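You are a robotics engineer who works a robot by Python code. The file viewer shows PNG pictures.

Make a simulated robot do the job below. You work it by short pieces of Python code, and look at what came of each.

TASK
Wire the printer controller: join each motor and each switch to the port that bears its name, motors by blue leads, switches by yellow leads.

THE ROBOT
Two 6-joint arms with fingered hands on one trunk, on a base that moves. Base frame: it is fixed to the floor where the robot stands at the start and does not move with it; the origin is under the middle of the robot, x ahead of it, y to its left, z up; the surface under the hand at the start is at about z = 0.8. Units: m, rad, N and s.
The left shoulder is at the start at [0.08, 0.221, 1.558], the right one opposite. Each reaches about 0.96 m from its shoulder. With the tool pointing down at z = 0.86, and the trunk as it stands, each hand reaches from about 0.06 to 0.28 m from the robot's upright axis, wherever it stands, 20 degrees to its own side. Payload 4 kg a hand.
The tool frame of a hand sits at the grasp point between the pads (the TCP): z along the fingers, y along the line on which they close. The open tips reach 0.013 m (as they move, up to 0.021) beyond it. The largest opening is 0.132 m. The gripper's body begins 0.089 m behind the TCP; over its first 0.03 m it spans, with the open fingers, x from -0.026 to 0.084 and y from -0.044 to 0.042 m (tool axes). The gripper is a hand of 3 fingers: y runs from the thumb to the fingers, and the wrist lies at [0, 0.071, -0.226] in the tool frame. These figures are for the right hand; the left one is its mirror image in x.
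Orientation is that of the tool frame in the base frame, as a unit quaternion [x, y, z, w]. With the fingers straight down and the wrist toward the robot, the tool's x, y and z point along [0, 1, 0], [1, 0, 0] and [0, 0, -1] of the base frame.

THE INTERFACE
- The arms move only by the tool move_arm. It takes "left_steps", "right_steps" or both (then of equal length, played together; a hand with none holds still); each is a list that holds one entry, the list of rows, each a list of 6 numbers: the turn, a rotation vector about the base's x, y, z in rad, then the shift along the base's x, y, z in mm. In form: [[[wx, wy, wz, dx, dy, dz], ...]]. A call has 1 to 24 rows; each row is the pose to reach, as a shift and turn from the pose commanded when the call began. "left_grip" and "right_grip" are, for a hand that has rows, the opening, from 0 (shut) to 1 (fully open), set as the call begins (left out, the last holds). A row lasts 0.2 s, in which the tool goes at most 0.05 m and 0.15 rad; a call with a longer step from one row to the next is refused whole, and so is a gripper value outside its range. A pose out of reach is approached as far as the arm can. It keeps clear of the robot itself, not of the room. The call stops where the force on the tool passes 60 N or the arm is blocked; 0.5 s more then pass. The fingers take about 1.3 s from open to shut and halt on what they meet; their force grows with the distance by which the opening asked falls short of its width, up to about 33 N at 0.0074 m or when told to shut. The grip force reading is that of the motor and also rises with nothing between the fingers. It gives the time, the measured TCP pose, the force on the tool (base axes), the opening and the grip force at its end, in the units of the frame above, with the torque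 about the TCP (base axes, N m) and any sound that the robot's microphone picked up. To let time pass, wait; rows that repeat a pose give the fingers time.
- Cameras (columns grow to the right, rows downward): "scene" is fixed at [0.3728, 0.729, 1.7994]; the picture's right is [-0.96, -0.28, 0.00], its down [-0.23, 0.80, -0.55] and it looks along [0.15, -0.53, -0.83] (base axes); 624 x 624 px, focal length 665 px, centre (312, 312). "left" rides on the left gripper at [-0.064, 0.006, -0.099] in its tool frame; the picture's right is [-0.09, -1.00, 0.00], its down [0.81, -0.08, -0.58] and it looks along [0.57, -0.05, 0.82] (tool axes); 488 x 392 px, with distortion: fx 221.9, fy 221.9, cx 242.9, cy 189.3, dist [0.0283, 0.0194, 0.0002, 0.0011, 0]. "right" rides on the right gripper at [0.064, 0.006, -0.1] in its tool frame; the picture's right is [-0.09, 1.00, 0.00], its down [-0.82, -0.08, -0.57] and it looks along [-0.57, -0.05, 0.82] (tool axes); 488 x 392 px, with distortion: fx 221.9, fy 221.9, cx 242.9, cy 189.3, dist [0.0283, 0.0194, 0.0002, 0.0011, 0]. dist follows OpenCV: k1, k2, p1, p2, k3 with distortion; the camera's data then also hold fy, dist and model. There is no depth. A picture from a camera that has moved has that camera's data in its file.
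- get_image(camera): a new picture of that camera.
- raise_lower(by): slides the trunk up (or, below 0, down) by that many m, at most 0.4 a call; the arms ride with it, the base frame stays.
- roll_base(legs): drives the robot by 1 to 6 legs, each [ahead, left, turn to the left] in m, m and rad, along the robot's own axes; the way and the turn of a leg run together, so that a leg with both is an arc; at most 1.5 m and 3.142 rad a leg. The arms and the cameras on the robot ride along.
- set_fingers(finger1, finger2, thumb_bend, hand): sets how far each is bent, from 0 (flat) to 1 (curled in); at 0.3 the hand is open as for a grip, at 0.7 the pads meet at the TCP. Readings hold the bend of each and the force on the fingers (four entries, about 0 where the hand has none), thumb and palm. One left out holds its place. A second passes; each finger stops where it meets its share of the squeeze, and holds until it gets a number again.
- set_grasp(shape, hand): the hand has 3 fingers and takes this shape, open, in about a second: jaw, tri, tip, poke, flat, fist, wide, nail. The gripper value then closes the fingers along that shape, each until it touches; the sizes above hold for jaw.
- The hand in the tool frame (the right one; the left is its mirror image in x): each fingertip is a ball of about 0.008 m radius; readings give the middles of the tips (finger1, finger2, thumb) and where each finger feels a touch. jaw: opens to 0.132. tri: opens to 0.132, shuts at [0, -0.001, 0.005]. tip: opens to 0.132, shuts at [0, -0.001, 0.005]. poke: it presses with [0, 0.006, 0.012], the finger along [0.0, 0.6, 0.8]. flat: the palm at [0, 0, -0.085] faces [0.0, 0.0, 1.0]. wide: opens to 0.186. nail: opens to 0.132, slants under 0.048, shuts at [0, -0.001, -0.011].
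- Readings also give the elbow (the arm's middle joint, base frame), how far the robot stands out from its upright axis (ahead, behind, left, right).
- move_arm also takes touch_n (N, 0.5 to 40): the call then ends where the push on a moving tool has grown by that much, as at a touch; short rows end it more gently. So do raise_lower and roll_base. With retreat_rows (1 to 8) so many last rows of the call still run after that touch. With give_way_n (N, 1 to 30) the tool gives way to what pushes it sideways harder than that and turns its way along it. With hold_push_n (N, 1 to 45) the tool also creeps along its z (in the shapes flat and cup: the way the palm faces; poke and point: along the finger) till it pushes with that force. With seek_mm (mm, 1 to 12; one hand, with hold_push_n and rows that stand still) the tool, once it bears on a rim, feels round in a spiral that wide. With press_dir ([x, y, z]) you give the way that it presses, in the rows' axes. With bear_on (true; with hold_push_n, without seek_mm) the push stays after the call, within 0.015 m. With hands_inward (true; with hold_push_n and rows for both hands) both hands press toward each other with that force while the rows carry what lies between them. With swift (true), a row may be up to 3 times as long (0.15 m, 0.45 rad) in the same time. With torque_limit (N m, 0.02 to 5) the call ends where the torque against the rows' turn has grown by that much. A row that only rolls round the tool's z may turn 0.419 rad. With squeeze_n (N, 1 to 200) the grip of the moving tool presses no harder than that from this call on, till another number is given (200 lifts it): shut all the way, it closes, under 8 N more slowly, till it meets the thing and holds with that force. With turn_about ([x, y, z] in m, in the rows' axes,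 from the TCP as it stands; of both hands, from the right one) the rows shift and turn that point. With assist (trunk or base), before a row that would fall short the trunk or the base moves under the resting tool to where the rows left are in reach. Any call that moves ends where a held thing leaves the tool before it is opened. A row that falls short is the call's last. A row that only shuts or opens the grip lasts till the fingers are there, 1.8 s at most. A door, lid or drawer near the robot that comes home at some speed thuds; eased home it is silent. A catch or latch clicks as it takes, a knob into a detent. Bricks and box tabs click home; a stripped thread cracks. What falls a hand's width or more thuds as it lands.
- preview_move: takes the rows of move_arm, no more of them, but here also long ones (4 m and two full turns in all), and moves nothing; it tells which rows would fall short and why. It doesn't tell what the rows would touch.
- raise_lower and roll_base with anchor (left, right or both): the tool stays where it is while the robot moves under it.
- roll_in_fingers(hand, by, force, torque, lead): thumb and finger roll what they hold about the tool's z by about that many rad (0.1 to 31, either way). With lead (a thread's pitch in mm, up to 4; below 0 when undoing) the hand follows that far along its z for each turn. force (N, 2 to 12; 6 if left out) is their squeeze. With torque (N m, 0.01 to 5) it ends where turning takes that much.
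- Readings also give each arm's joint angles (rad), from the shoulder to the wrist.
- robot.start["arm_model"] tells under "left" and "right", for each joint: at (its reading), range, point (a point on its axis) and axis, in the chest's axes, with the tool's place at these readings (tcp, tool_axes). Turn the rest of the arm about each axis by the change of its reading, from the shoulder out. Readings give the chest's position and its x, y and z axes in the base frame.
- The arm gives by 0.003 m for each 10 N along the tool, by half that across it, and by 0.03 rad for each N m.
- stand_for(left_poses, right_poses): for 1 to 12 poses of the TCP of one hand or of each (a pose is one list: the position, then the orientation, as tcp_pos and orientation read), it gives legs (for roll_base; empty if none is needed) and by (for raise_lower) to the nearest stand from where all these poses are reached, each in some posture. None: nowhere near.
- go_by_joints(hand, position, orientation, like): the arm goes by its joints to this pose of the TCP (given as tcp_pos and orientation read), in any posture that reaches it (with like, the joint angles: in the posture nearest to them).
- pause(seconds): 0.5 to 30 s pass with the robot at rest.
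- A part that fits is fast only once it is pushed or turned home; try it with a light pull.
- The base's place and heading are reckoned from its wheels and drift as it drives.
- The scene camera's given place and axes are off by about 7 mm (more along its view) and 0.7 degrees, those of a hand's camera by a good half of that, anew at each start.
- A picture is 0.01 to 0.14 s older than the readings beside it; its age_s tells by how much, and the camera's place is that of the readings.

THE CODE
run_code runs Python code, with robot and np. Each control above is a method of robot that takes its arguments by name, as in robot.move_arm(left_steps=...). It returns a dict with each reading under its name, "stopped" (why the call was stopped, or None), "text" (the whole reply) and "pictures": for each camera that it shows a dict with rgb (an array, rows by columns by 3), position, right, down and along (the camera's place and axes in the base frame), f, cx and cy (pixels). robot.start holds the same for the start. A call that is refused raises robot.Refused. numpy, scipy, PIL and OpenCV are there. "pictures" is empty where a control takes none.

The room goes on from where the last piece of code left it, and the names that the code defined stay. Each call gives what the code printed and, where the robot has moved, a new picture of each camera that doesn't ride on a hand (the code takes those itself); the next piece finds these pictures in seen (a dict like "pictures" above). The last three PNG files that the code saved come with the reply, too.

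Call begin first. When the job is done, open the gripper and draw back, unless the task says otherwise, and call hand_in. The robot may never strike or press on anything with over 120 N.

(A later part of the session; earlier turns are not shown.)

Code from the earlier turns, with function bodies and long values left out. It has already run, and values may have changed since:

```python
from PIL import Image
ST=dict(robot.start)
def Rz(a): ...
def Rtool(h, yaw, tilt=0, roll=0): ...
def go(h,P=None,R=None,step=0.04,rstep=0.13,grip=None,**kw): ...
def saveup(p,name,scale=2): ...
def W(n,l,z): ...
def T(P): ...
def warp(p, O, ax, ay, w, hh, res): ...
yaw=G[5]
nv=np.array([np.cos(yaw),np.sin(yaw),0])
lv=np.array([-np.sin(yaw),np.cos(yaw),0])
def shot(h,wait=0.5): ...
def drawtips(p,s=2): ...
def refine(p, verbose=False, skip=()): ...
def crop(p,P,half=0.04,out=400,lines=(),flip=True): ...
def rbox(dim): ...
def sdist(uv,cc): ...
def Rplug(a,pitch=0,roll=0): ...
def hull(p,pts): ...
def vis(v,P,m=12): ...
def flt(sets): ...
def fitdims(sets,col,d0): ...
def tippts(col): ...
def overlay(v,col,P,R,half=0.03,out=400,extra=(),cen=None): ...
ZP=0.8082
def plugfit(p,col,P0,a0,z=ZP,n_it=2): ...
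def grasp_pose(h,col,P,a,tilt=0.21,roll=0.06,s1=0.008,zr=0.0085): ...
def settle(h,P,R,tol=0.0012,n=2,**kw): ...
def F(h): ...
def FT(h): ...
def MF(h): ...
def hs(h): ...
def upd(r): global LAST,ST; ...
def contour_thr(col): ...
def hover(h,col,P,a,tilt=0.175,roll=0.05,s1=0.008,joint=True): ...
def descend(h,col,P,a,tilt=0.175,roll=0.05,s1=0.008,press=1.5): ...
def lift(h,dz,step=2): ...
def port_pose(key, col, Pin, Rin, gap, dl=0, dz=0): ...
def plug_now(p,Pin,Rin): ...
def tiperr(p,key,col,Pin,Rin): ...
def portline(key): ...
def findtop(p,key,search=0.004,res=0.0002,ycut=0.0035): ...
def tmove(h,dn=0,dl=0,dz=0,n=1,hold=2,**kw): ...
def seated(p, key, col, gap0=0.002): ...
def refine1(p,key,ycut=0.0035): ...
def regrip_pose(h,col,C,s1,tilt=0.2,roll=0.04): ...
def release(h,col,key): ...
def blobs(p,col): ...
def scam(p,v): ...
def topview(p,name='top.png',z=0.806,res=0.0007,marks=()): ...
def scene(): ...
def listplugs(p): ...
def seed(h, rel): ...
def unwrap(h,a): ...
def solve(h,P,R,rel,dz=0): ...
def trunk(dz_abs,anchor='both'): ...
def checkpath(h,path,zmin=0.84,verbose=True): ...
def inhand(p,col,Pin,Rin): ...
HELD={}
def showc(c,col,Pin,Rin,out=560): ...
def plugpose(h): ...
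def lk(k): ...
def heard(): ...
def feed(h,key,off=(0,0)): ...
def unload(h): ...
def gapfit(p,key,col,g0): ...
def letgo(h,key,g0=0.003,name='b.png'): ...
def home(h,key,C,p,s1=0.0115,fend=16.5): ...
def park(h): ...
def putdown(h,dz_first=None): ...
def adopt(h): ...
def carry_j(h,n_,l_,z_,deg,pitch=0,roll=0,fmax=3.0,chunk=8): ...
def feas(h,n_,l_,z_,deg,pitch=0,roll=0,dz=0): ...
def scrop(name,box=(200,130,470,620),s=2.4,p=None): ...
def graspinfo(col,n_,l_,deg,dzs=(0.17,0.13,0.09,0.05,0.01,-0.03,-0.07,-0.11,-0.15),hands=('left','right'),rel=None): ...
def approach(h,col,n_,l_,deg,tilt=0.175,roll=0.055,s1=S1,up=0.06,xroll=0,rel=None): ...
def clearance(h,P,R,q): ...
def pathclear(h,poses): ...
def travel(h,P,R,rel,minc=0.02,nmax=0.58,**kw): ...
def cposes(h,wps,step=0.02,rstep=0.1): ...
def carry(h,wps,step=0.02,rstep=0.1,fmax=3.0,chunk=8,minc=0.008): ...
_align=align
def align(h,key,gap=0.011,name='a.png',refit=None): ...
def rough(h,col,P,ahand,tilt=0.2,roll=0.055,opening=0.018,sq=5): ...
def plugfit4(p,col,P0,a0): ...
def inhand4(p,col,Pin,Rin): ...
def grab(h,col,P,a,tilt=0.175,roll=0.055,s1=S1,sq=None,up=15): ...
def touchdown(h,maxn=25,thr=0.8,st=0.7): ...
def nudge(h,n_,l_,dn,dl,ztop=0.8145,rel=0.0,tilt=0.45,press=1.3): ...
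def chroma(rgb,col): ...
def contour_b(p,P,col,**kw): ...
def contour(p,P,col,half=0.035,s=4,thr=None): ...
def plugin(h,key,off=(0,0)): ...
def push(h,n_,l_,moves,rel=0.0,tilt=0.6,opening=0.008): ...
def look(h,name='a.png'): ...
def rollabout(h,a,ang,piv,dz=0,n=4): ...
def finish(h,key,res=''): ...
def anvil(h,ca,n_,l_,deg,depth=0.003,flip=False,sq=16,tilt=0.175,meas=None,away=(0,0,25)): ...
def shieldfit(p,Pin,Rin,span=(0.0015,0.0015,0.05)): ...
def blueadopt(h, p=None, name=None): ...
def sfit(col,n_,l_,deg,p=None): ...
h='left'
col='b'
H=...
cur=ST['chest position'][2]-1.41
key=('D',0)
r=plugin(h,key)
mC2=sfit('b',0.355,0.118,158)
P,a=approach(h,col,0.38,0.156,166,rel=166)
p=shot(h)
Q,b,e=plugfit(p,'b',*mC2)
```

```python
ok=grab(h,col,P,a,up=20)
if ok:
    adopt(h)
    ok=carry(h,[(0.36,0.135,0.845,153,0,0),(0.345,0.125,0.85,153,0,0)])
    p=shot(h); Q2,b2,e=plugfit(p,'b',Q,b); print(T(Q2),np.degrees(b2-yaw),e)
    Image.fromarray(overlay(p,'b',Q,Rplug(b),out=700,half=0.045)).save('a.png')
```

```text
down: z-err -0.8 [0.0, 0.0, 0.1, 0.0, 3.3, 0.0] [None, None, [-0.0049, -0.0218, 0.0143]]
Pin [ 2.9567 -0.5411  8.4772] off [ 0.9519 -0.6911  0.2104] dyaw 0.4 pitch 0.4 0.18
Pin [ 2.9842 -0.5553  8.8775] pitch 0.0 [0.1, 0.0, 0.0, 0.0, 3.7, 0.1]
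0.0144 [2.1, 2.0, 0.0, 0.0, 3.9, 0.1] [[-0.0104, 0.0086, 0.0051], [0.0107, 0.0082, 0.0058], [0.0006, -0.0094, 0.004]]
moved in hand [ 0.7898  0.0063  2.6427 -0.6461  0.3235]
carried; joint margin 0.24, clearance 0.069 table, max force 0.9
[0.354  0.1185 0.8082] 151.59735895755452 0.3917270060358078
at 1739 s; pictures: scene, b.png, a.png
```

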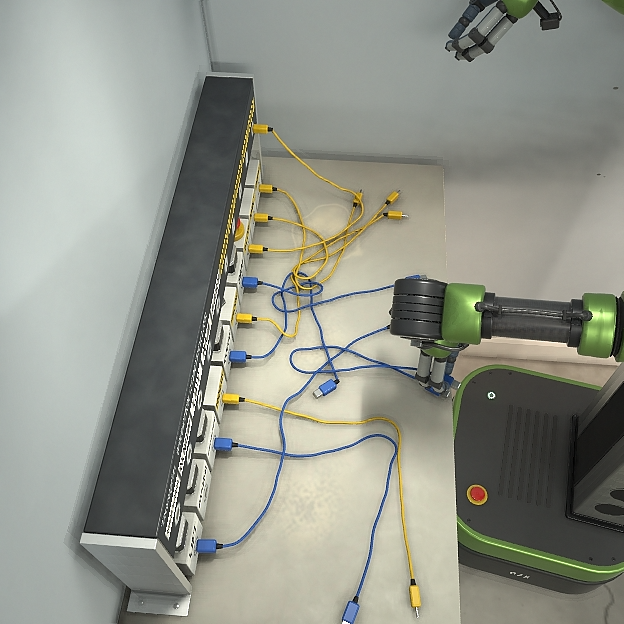

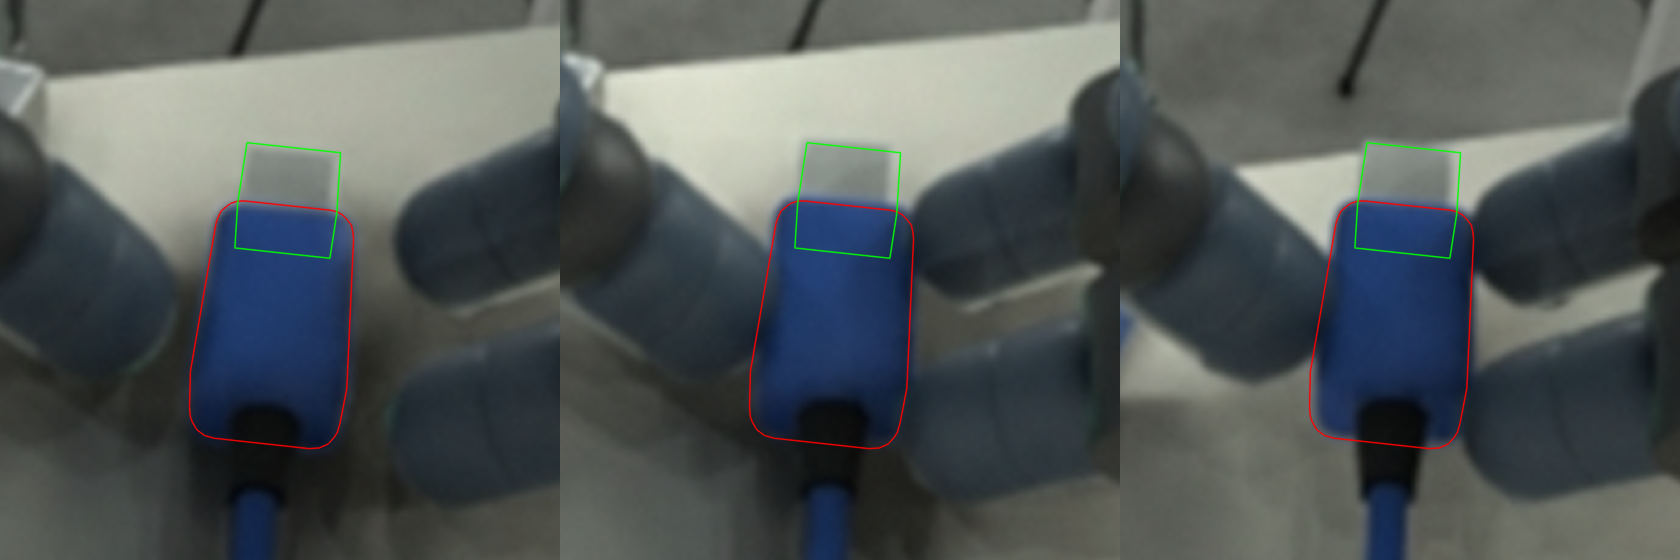

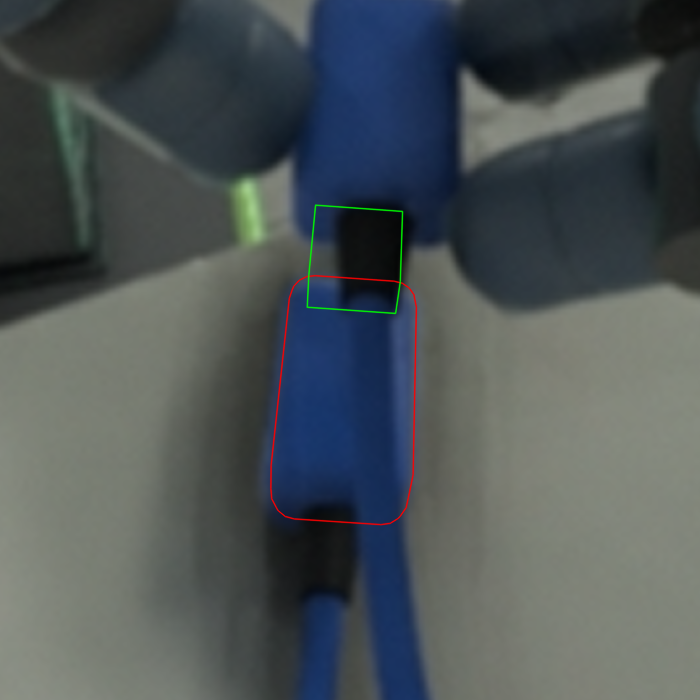

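```python
ok=anvil(h,'b',0,0,0,meas=(Q2,b2),away=(25,50,8))
H=HELD[h]; H['Pin'],H['Rin']=blueadopt(h)
wps=[(0.41,0.21,0.87,130,0,-18),(0.46,0.255,0.88,100,0,-25),(0.52,0.285,0.88,65,0,-25),(0.56,0.305,0.87,25,0,-10),(0.59,0.325,0.86,0,0,0)]
print([feas(h,*w) for w in wps])
ok=carry(h,wps,step=0.015,chunk=6)
p=look(h); sc=scene(); topview(sc)
```

```text
0.9:0.5 -0.1:3.0 -0.1:2.8 -0.4:2.8 -1.8:3.6 -3.2:3.3 [1.7, 1.6, 0.0, 0.0, 3.7, 0.0] [[-0.0096, 0.0095, 0.0055], [0.0118, 0.0084, 0.0052], [-0.0003, -0.0083, 0.0042]]
Pin [ 4.4213 -0.3908  5.5142] was [ 3.7905 -0.5484  9.0184] fz 1.18
0.0145 [4.7, 5.0, 0.0, 0.0, 9.8, 0.1] [[-0.0086, 0.0089, 0.0049], [0.011, 0.0079, 0.0042], [0.0003, -0.0071, 0.0045]]
fit4 [ 0.1718 -0.4275 -0.9646  1.0609  0.2992]
fit [ 0.0274 -0.4215 -0.929   0.3261]
body fit [-0.   -0.   -0.    0.33] tip shift 0.0 0.15 yaw 0.5 score 27.4
[np.float64(0.2), np.float64(0.29), np.float64(0.45), np.float64(0.6), np.float64(0.86)]
carried; joint margin 0.17, clearance 0.072 table, max force 1.4
in hand [ 0.0761  0.1949 -1.6029  0.4309] [4.6, 4.9, 0.0, 0.1, 9.6, 0.1] 0.0141
at 1763 s; pictures: scene, c.png, a.png, top.png
```

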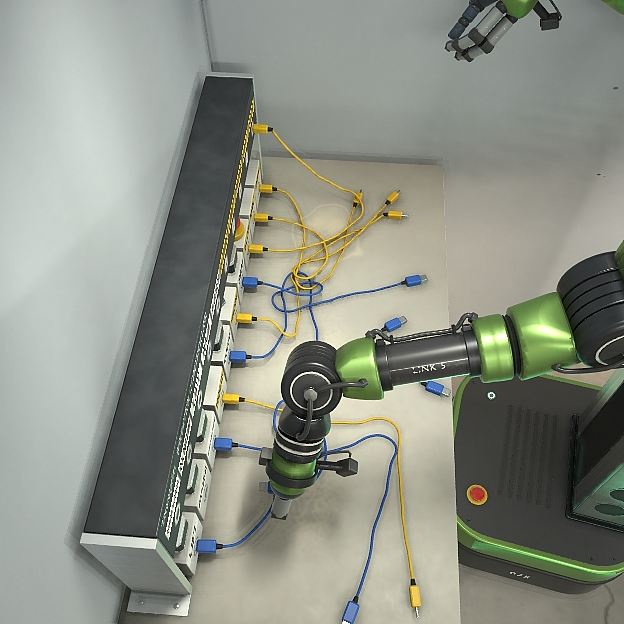

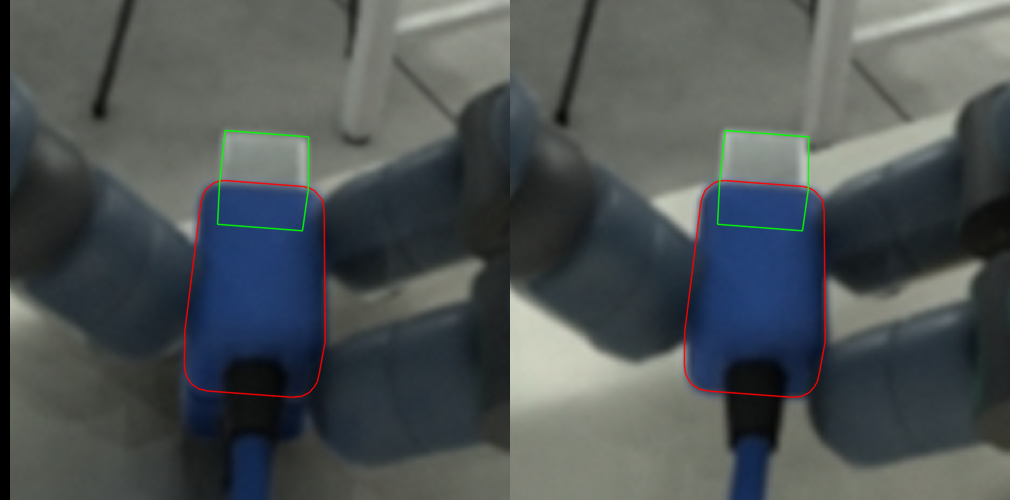

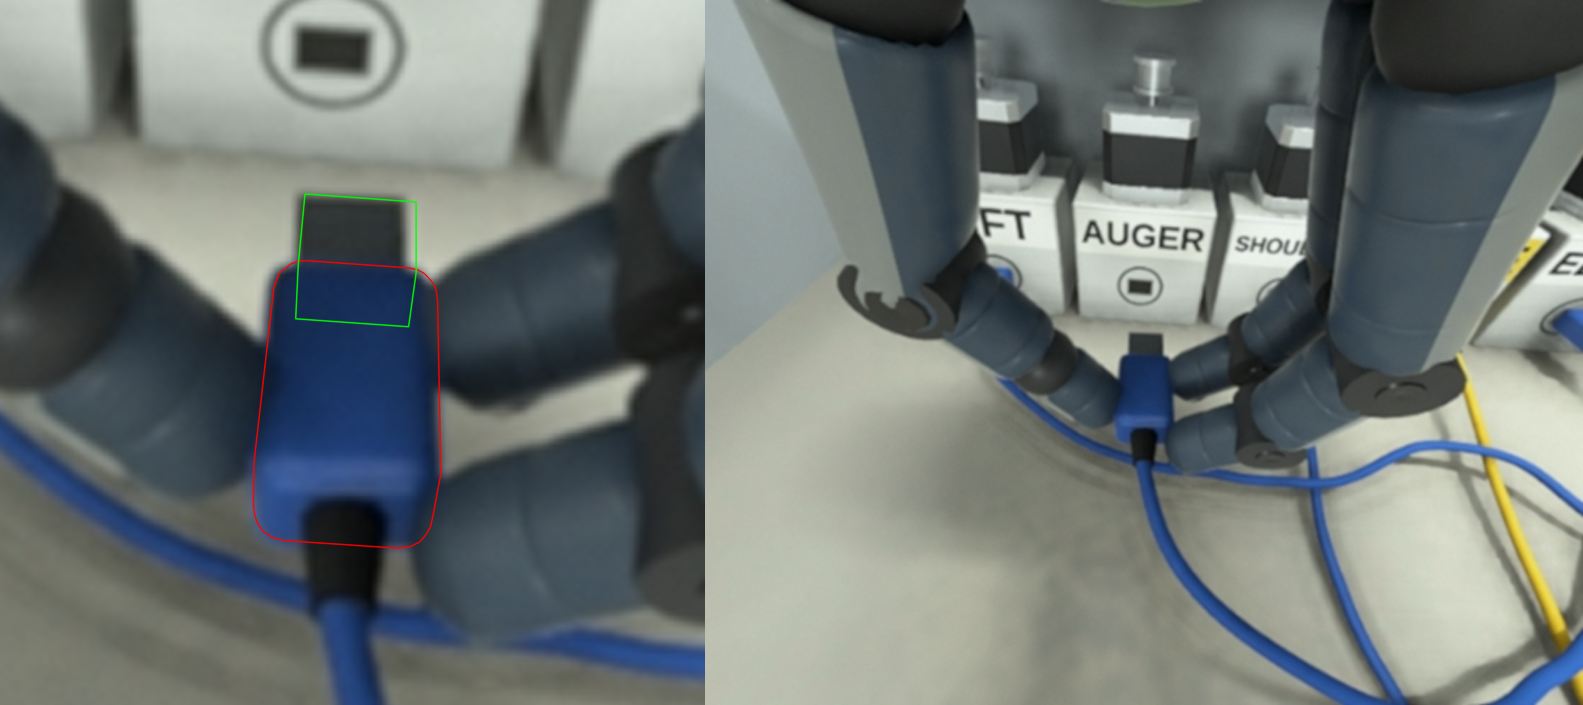

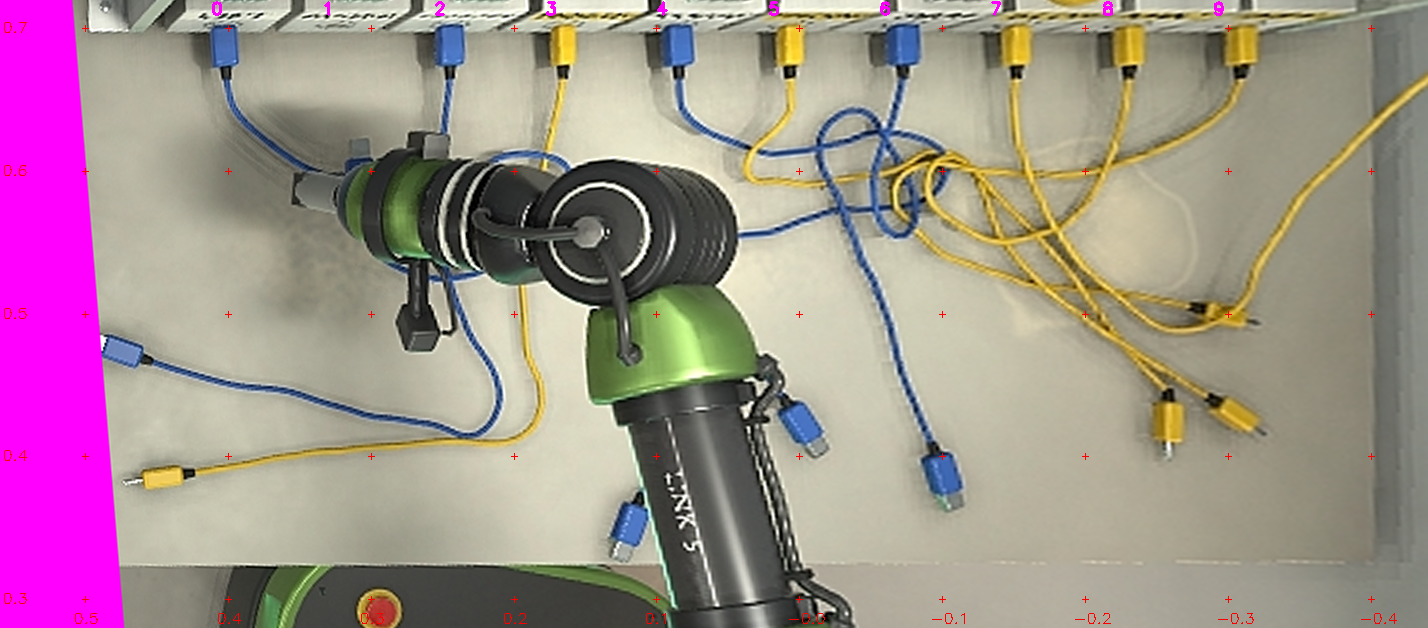

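```python
def tipfix(h,p):
    H=HELD[h]; s,dx,dy=shieldfit(p,H['Pin'],H['Rin']); print('shield',round(float(s),1),round(dx*1000,2),round(dy*1000,2))
    H['Pin']=H['Pin']+H['Rin']@[dx,dy,0]
tipfix(h,p)
trunk(0.06,anchor='left')
ok=carry(h,[(0.635,0.330,0.84,0,0,0)],step=0.012)
key=('D',1); p=_align(h,key)
print('shield',shieldfit(p,H['Pin'],H['Rin']))
```

```text
shield 34.1 -0.25 0.9
carried; joint margin 0.65, clearance 0.046 panel, max force 0.8
in-hand fit [-0.35 -0.65  0.67  0.2 ] at pick [ 0.25 -0.93 -0.38  0.31]
tip [-11.8953   0.0775  -0.2082] [-0.2664 -0.2656 -0.0814] 0.8776672 [-0.0002 -0.0005 -0.0003]
shield (np.float32(26.842041), np.float64(0.00025), np.float64(0.0))
at 1769 s; pictures: scene, a.png
```

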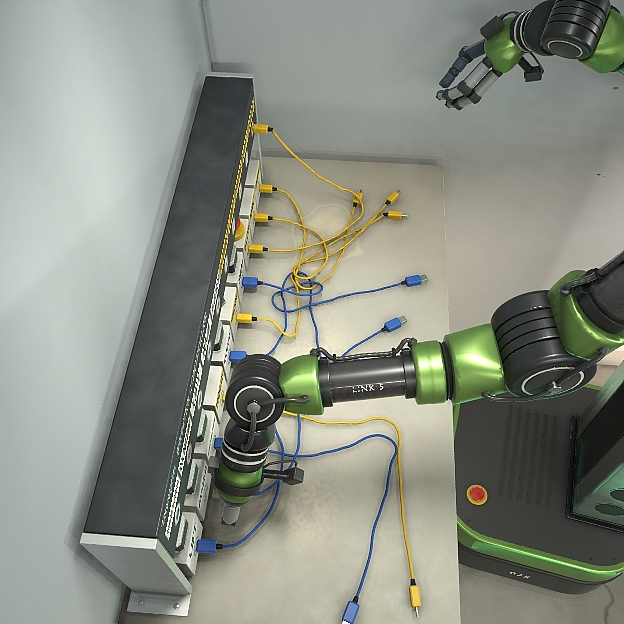

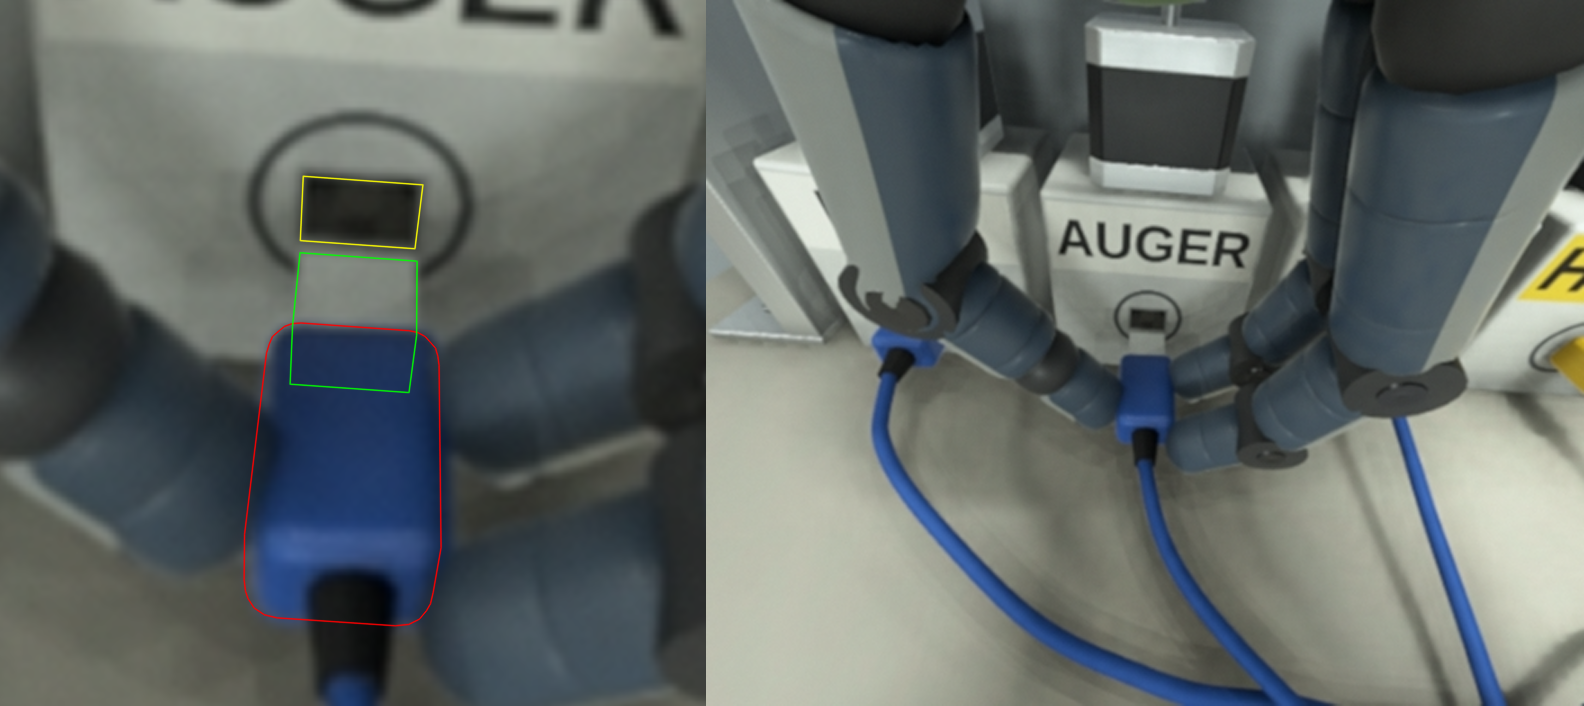

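```python
def yawfix(h,deg):
    H=HELD[h]; tipc=H['Pin']+H['Rin']@[0.019,0,0]; H['Rin']=H['Rin']@Rz(np.radians(deg)); H['Pin']=tipc-H['Rin']@[0.019,0,0]
yawfix(h,1.8)
r=plugin(h,key); print(r)
if r:
    tmove(h,-30,0,25,n=4,hold=0); trunk(0.15,anchor=None); park(h); sc=scene(); topview(sc); listplugs(sc)
```

```text
tip [-8.6  0.2 -0.3] [-0.   0.4  0.3] 0.84359145
tip [-7.9  0.5  0.4] 0.7485971
>>> heard: snap
snap -1:-0.0 0:0.9 1:2.6 2:3.6 3:4.1 4:4.5 5:4.6 6:5.2 7:6.5 8:7.8 9:9.2 10:9.2 11:10.5 12:11.3 13:10.9(0.6,1.8) 14:9.3 15:9.7 tcp n 0.6791 [9.4, 7.0, 0.0, 0.0, 15.8, 0.0]
in hand now [-0.6  0.1  0.3  0.2]
gap,lat [-0.1 -0.5] 0.19 0.7604625
regrip corr [0.5 1.9 1.7]
[5.9, 6.1, 0.0, 0.0, 12.2, 0.0] [-0.4  0.1  0.1]
NO SNAP 2.7 4.3 6.2 7.4 10.0 12.7 13.8 15.4 17.8 tcp n 0.6733 [13.2, 10.2, 0.1, 0.0, 19.8, 0.1]
gap,lat [-1.  -0.2] 0.24 0.77837944
True
b [[0.388, -0.099], [0.688, -0.071], [0.424, 0.001], [0.687, 0.086], [0.351, 0.119], [0.537, 0.141], [0.688, 0.245], [0.688, 0.324], [0.687, 0.403], [0.474, 0.474]]
y [[0.688, -0.308], [0.429, -0.304], [0.499, -0.296], [0.424, -0.257], [0.688, -0.229], [0.688, -0.15], [0.584, -0.131], [0.688, 0.008], [0.688, 0.166], [0.386, 0.446]]
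at 1816 s; pictures: scene, b.png, top.png
```

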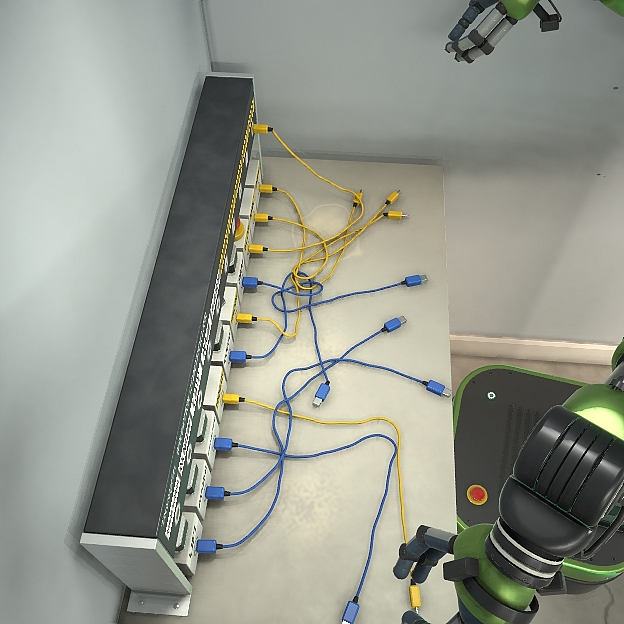

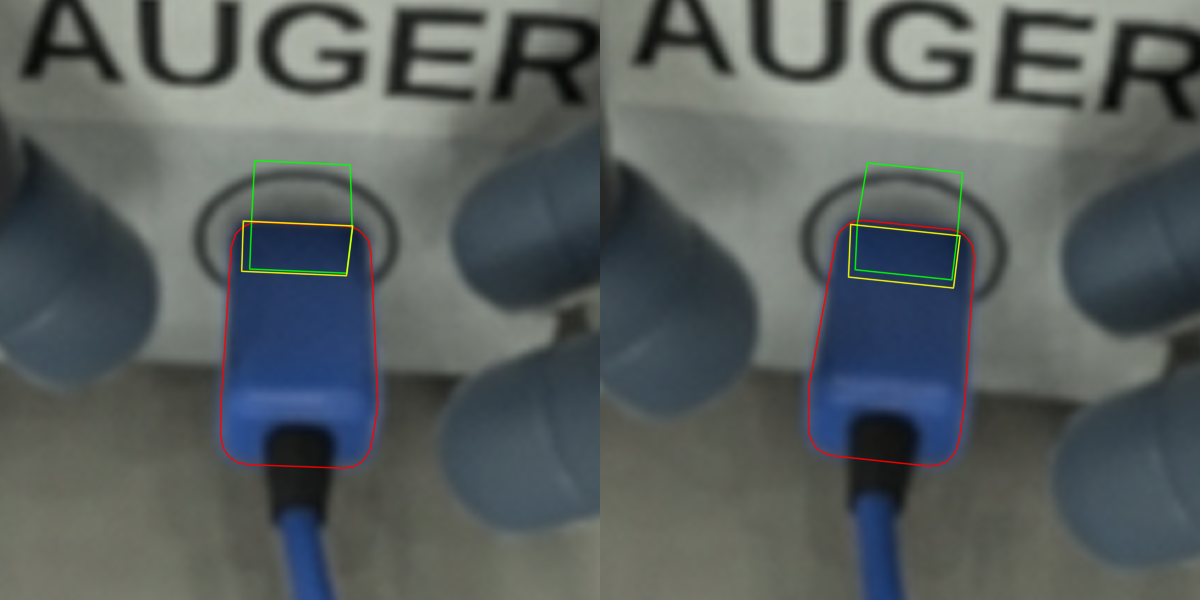

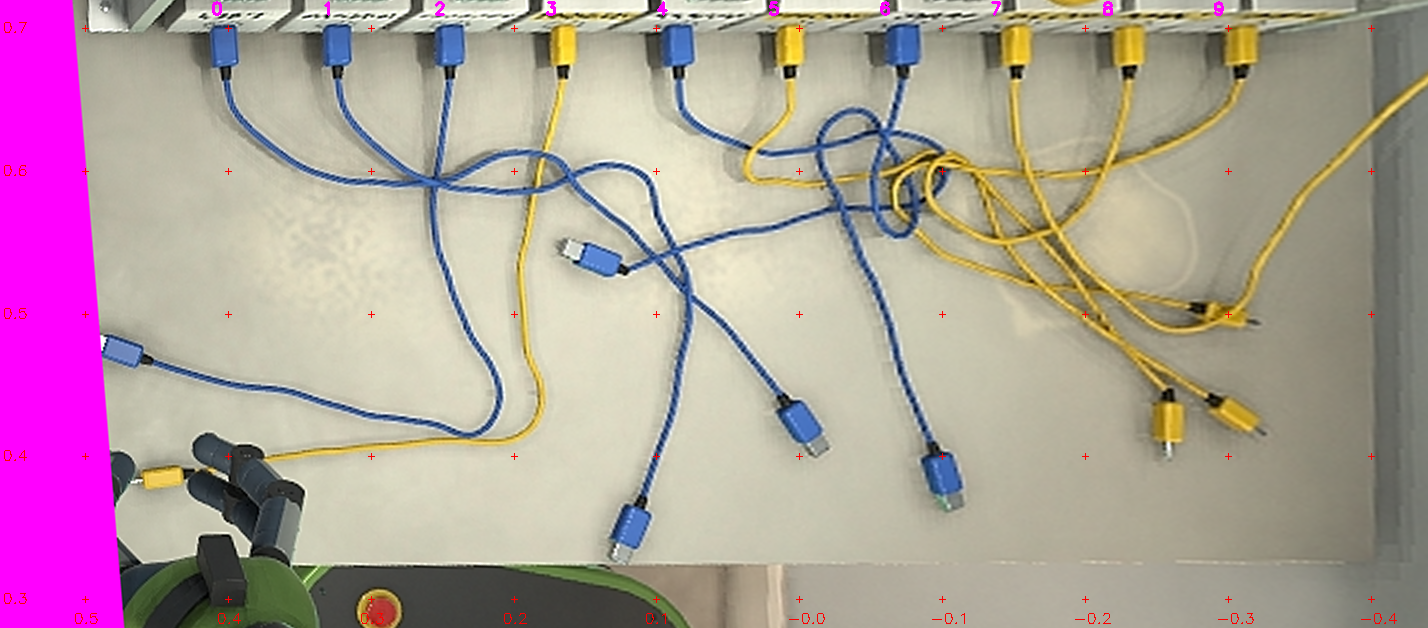

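```python
h='right'; trunk(0.15,anchor=None)
R=Rtool('right',yaw,0.0,0)
ims=[]
for (n_,l_,z_) in ((0.57,-0.08,0.885),(0.54,-0.13,0.90)):
    Pt=W(n_,l_,z_); q,ok,m=solve(h,Pt,R,0); print(ok,m,clearance(h,Pt,R,q))
    if not ims: travel(h,Pt+[0,0,0.06],Rtool('right',yaw,0.2,0),0,grip=0.6)
    go(h,Pt,R,step=0.02,grip=0.7); p=shot(h,0.5)
    ims.append(warp(p,W(0.57,l_-0.02,0.81),-lv,-nv,780,760,0.00025))
Image.fromarray(np.hstack(ims)).save('a.png')
saveup(p,'b.png')
```

```text
False -0.08881000270367195 (np.float64(0.08308719146589806), 'panel')
OFF right 0.0064 0.031 time_s: 1819.8
left_tcp_pos: [0.3186, 0.5713, 1.0779]
left_orientation: [0.965, 0.096, 0.245, -0.023]
left_wrist_force: [-0.5, -0.9, 0.5]
left_torque: [0.02, -0.02, 0.05]
left_width: 0.0276
left_grip_force: 0.1
left_shape: jaw
left_bend: [0.62, 0.62, 0.62]
left_finger forces: [0.0, 0.0, 0.1, 0.1, 0.
True 0.4190891711911784 (np.float64(0.10910844279958376), 'panel')
at 1822 s; pictures: scene, a.png, b.png
```

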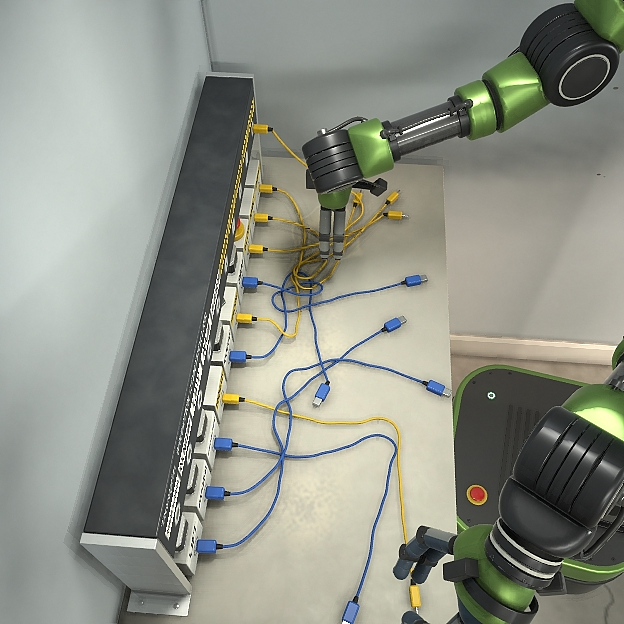

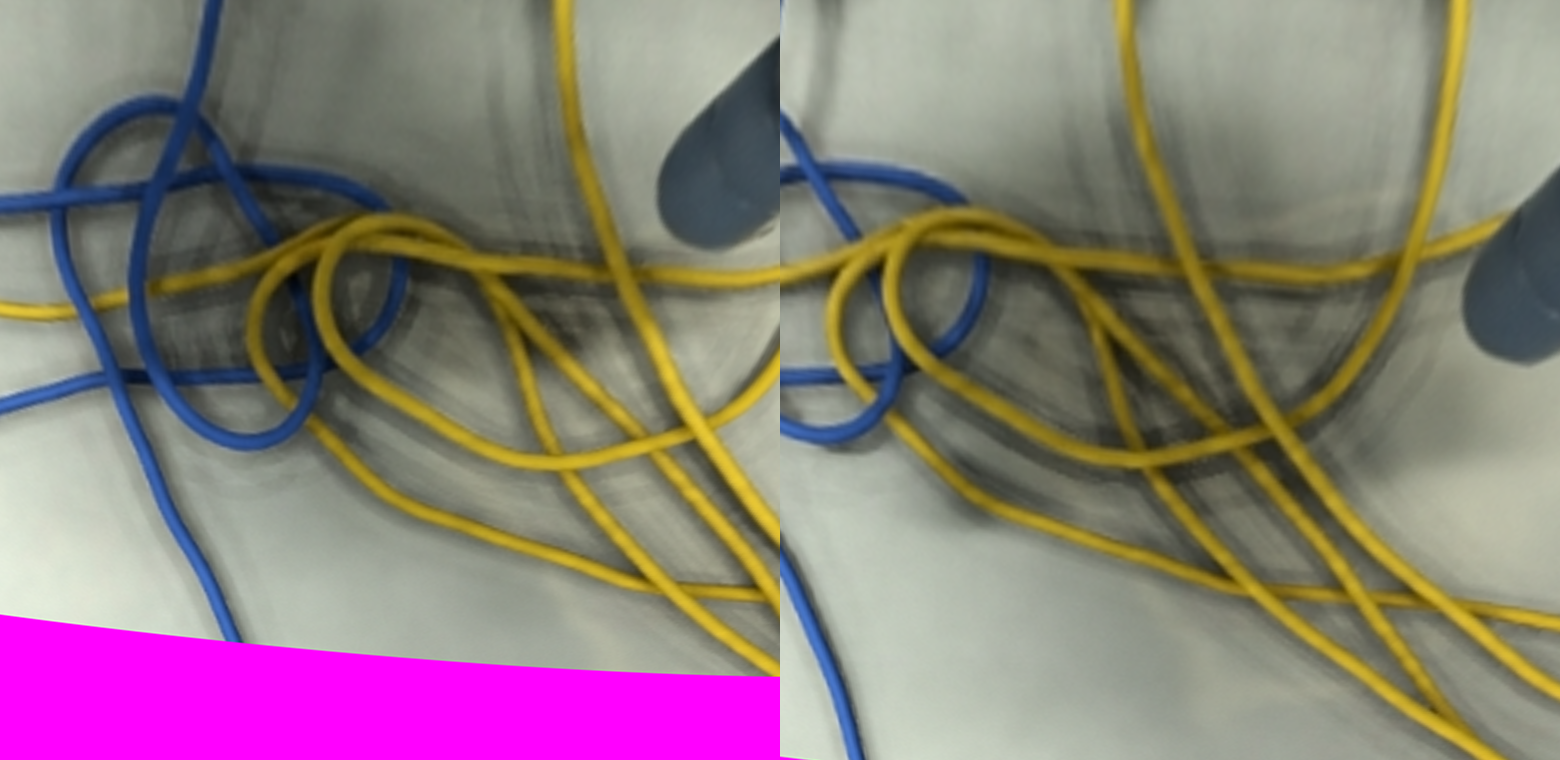

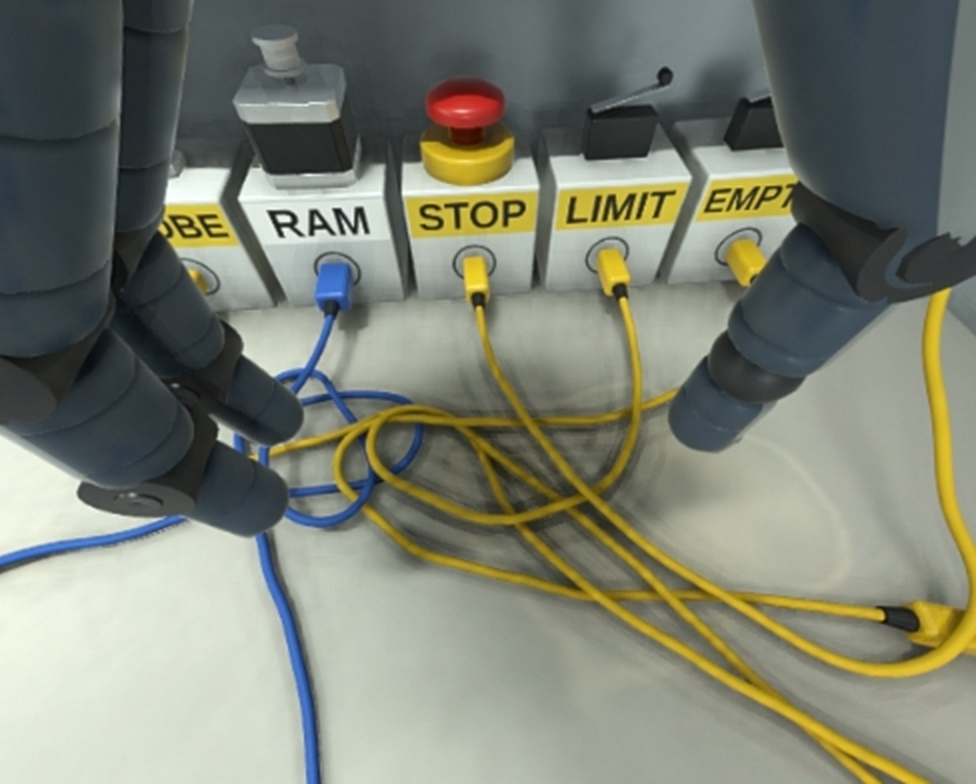

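```python
go(h,W(0.42,-0.15,0.96),step=0.03,grip=0.2); trunk(0.14,anchor='right')
col='y'; mL=sfit('y',0.424,-0.257,-180); sfit('y',0.429,-0.304,-128)
P,a=approach(h,col,0.429,-0.304,-128,xroll=0.1)
p=shot(h); Q,b,e=plugfit(p,'y',*mL); print(T(Q),np.degrees(b-yaw),e)
```

```text
scene fit [ 0.4245 -0.2562] -182.5 0.19
scene fit [ 0.4301 -0.3017] -122.8 0.08
plug [ 0.4281 -0.3046  0.8082] -123.7 0.1
plug [ 0.4284 -0.3036  0.8082] -123.62676543737004 0.12103206545661749
[ 0.423  -0.2583  0.8082] -180.838800153155 0.24912980267617968
at 1832 s; pictures: scene, a.png
```

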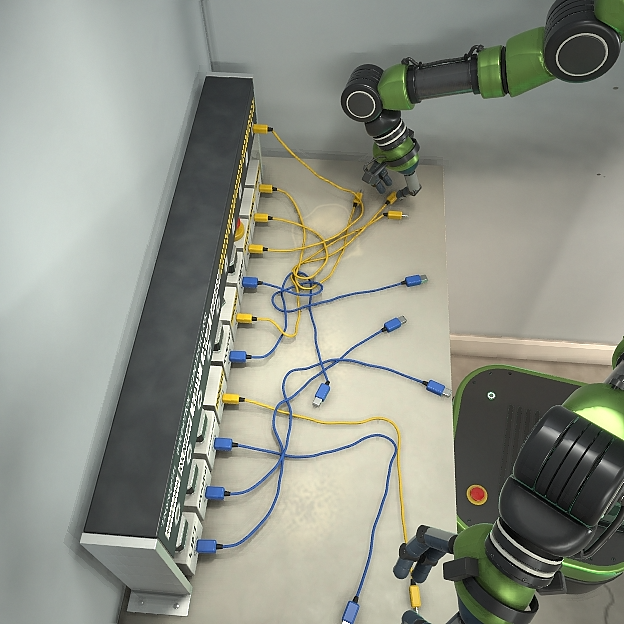

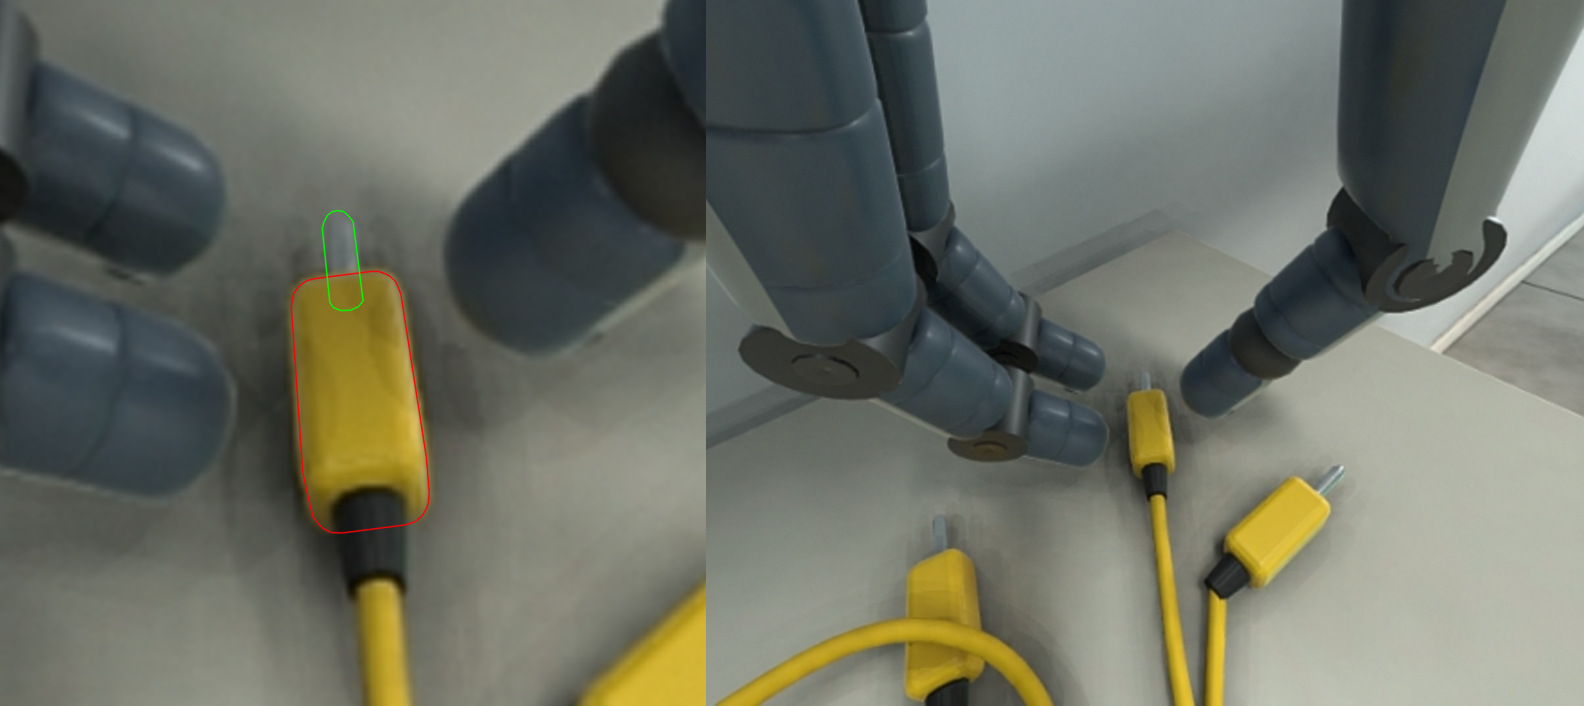

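```python
ok=grab(h,col,P,a,up=18)
if ok:
    adopt(h)
    ok=carry(h,[(0.42,-0.28,0.832,-150,0,0),(0.42,-0.26,0.835,-181,0,0)])
    ok=anvil(h,'y',0,0,0,meas=(W(0.4235,-0.258,ZP),yaw+np.radians(-181.5)),away=(-10,40,8),depth=0.0025)
    trunk(0.165,anchor='right')
    wps=[(0.405,-0.18,0.855,-178,0,0),(0.405,-0.12,0.88,-150,0,15),(0.44,-0.105,0.915,-100,0,28),(0.50,-0.115,0.95,-50,0,24),(0.55,-0.13,0.97,-10,0,6),(0.59,-0.137,0.978,0,0,0)]
    print([feas(h,*w) for w in wps])
```

```text
down: z-err 0.0 [0.0, 0.0, 0.0, 0.0, 2.1, 0.0] [None, None, [0.0052, -0.0219, 0.0157]]
Pin [-2.4976 -2.1417  8.8773] off [ 0.5735 -0.9051 -0.2408] dyaw -0.3 pitch 1.4 0.1
Pin [-2.6643 -2.499   8.7805] pitch 1.7 [0.0, 0.1, 0.0, 0.0, 1.2, 0.0]
0.0104 [3.6, 4.1, 0.0, 0.0, 7.7, 0.0] [[0.0095, 0.0077, 0.0043], [-0.0106, 0.0055, 0.0044], [0.0004, -0.0066, 0.0045]]
moved in hand [ 0.4499  1.7709 -2.9962  0.7663  0.3051]
carried; joint margin 0.18, clearance 0.026 wall, max force 0.9
0.3:0.1 -0.3:-0.7 -0.5:1.2 -0.6:2.4 -0.6:3.5 -0.9:3.3 -1.8:3.6 -1.8:3.8 -3.3:3.6 [1.8, 2.4, 0.0, 0.0, 3.7, 0.0] [[0.0096, 0.0074, 0.0051], [-0.011, 0.0058, 0.0058], [-0.0002, -0.0074, 0.0044]]
Pin [-3.6884 -0.5719  5.0657] was [-3.0045 -0.7125  8.9436] fz 3.0
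0.0103 [6.9, 8.0, 0.0, 0.0, 14.9, 0.0] [[0.0103, 0.0075, 0.0057], [-0.0106, 0.0053, 0.0042], [-0.001, -0.0063, 0.0044]]
fit4 [ 0.0703  0.2728 -2.7487 -0.6133  0.2208]
fit [ 0.1388  0.261  -2.7515  0.2339]
[np.float64(0.42), np.float64(0.32), np.float64(0.24), np.float64(0.24), np.float64(0.33), np.float64(0.44)]
at 1863 s; pictures: scene, b.png, c.png
```

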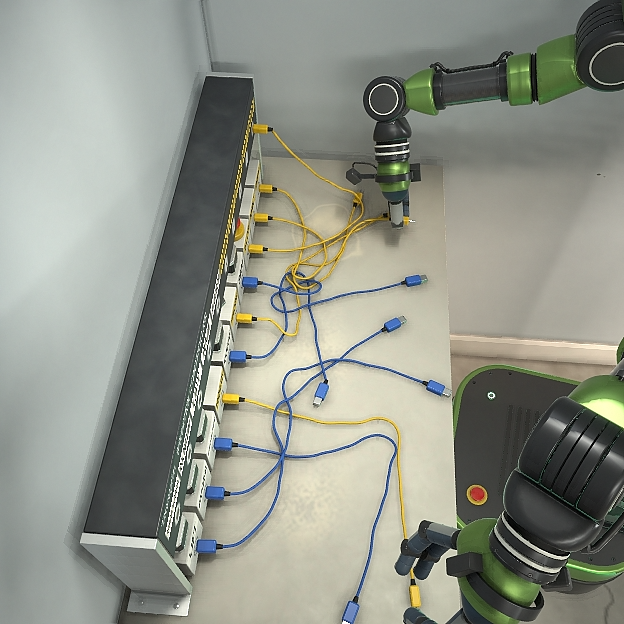

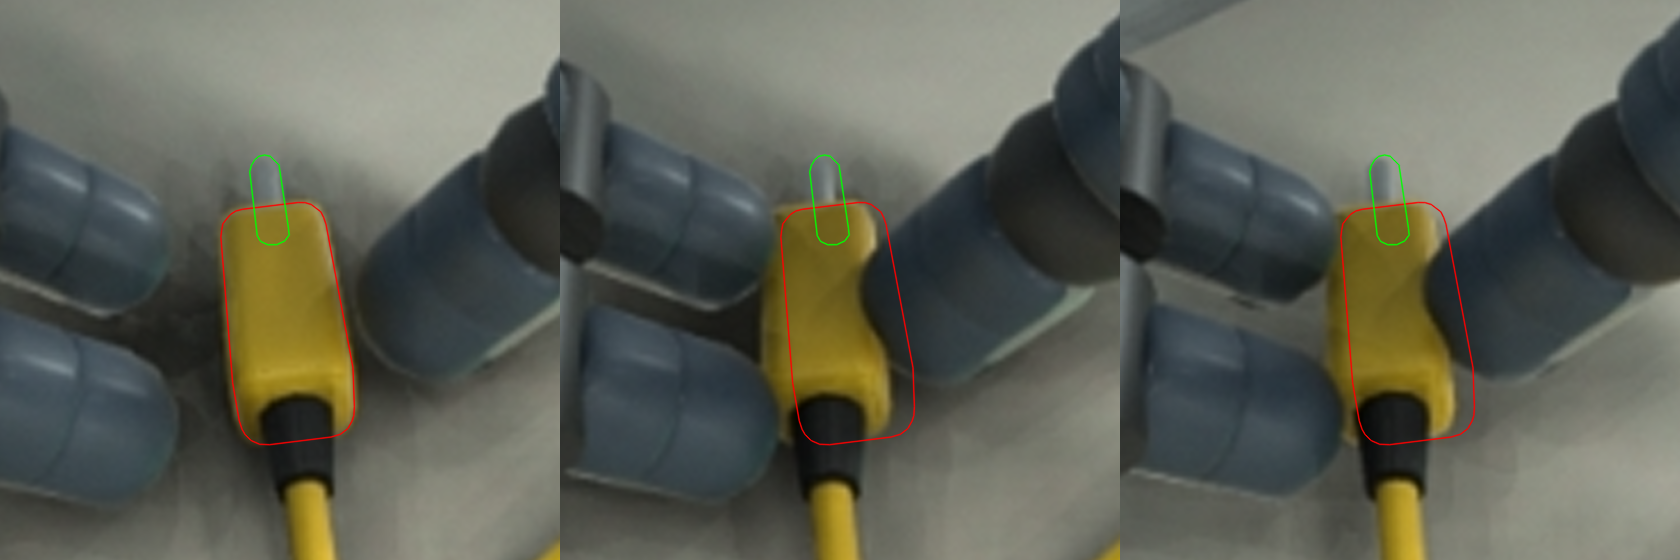

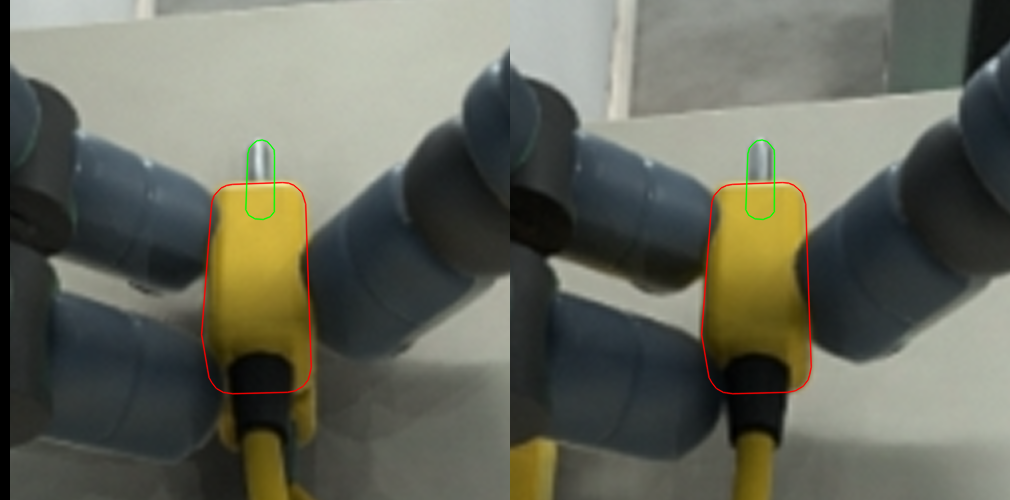

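```python
ok=carry(h,wps,step=0.015,chunk=5)
p=look(h); print(T(MF(h))); scrop('b.png',box=(200,100,470,420),s=3.2)
```

```text
carried; joint margin 0.21, clearance 0.074 table, max force 1.6
in hand [  0.2532  -2.9499 -10.5613   1.5831] [5.3, 5.0, 0.1, 0.1, 10.1, 0.0] 0.0093
[0.1009 0.1537 0.01  ]
at 1877 s; pictures: scene, a.png, b.png
```

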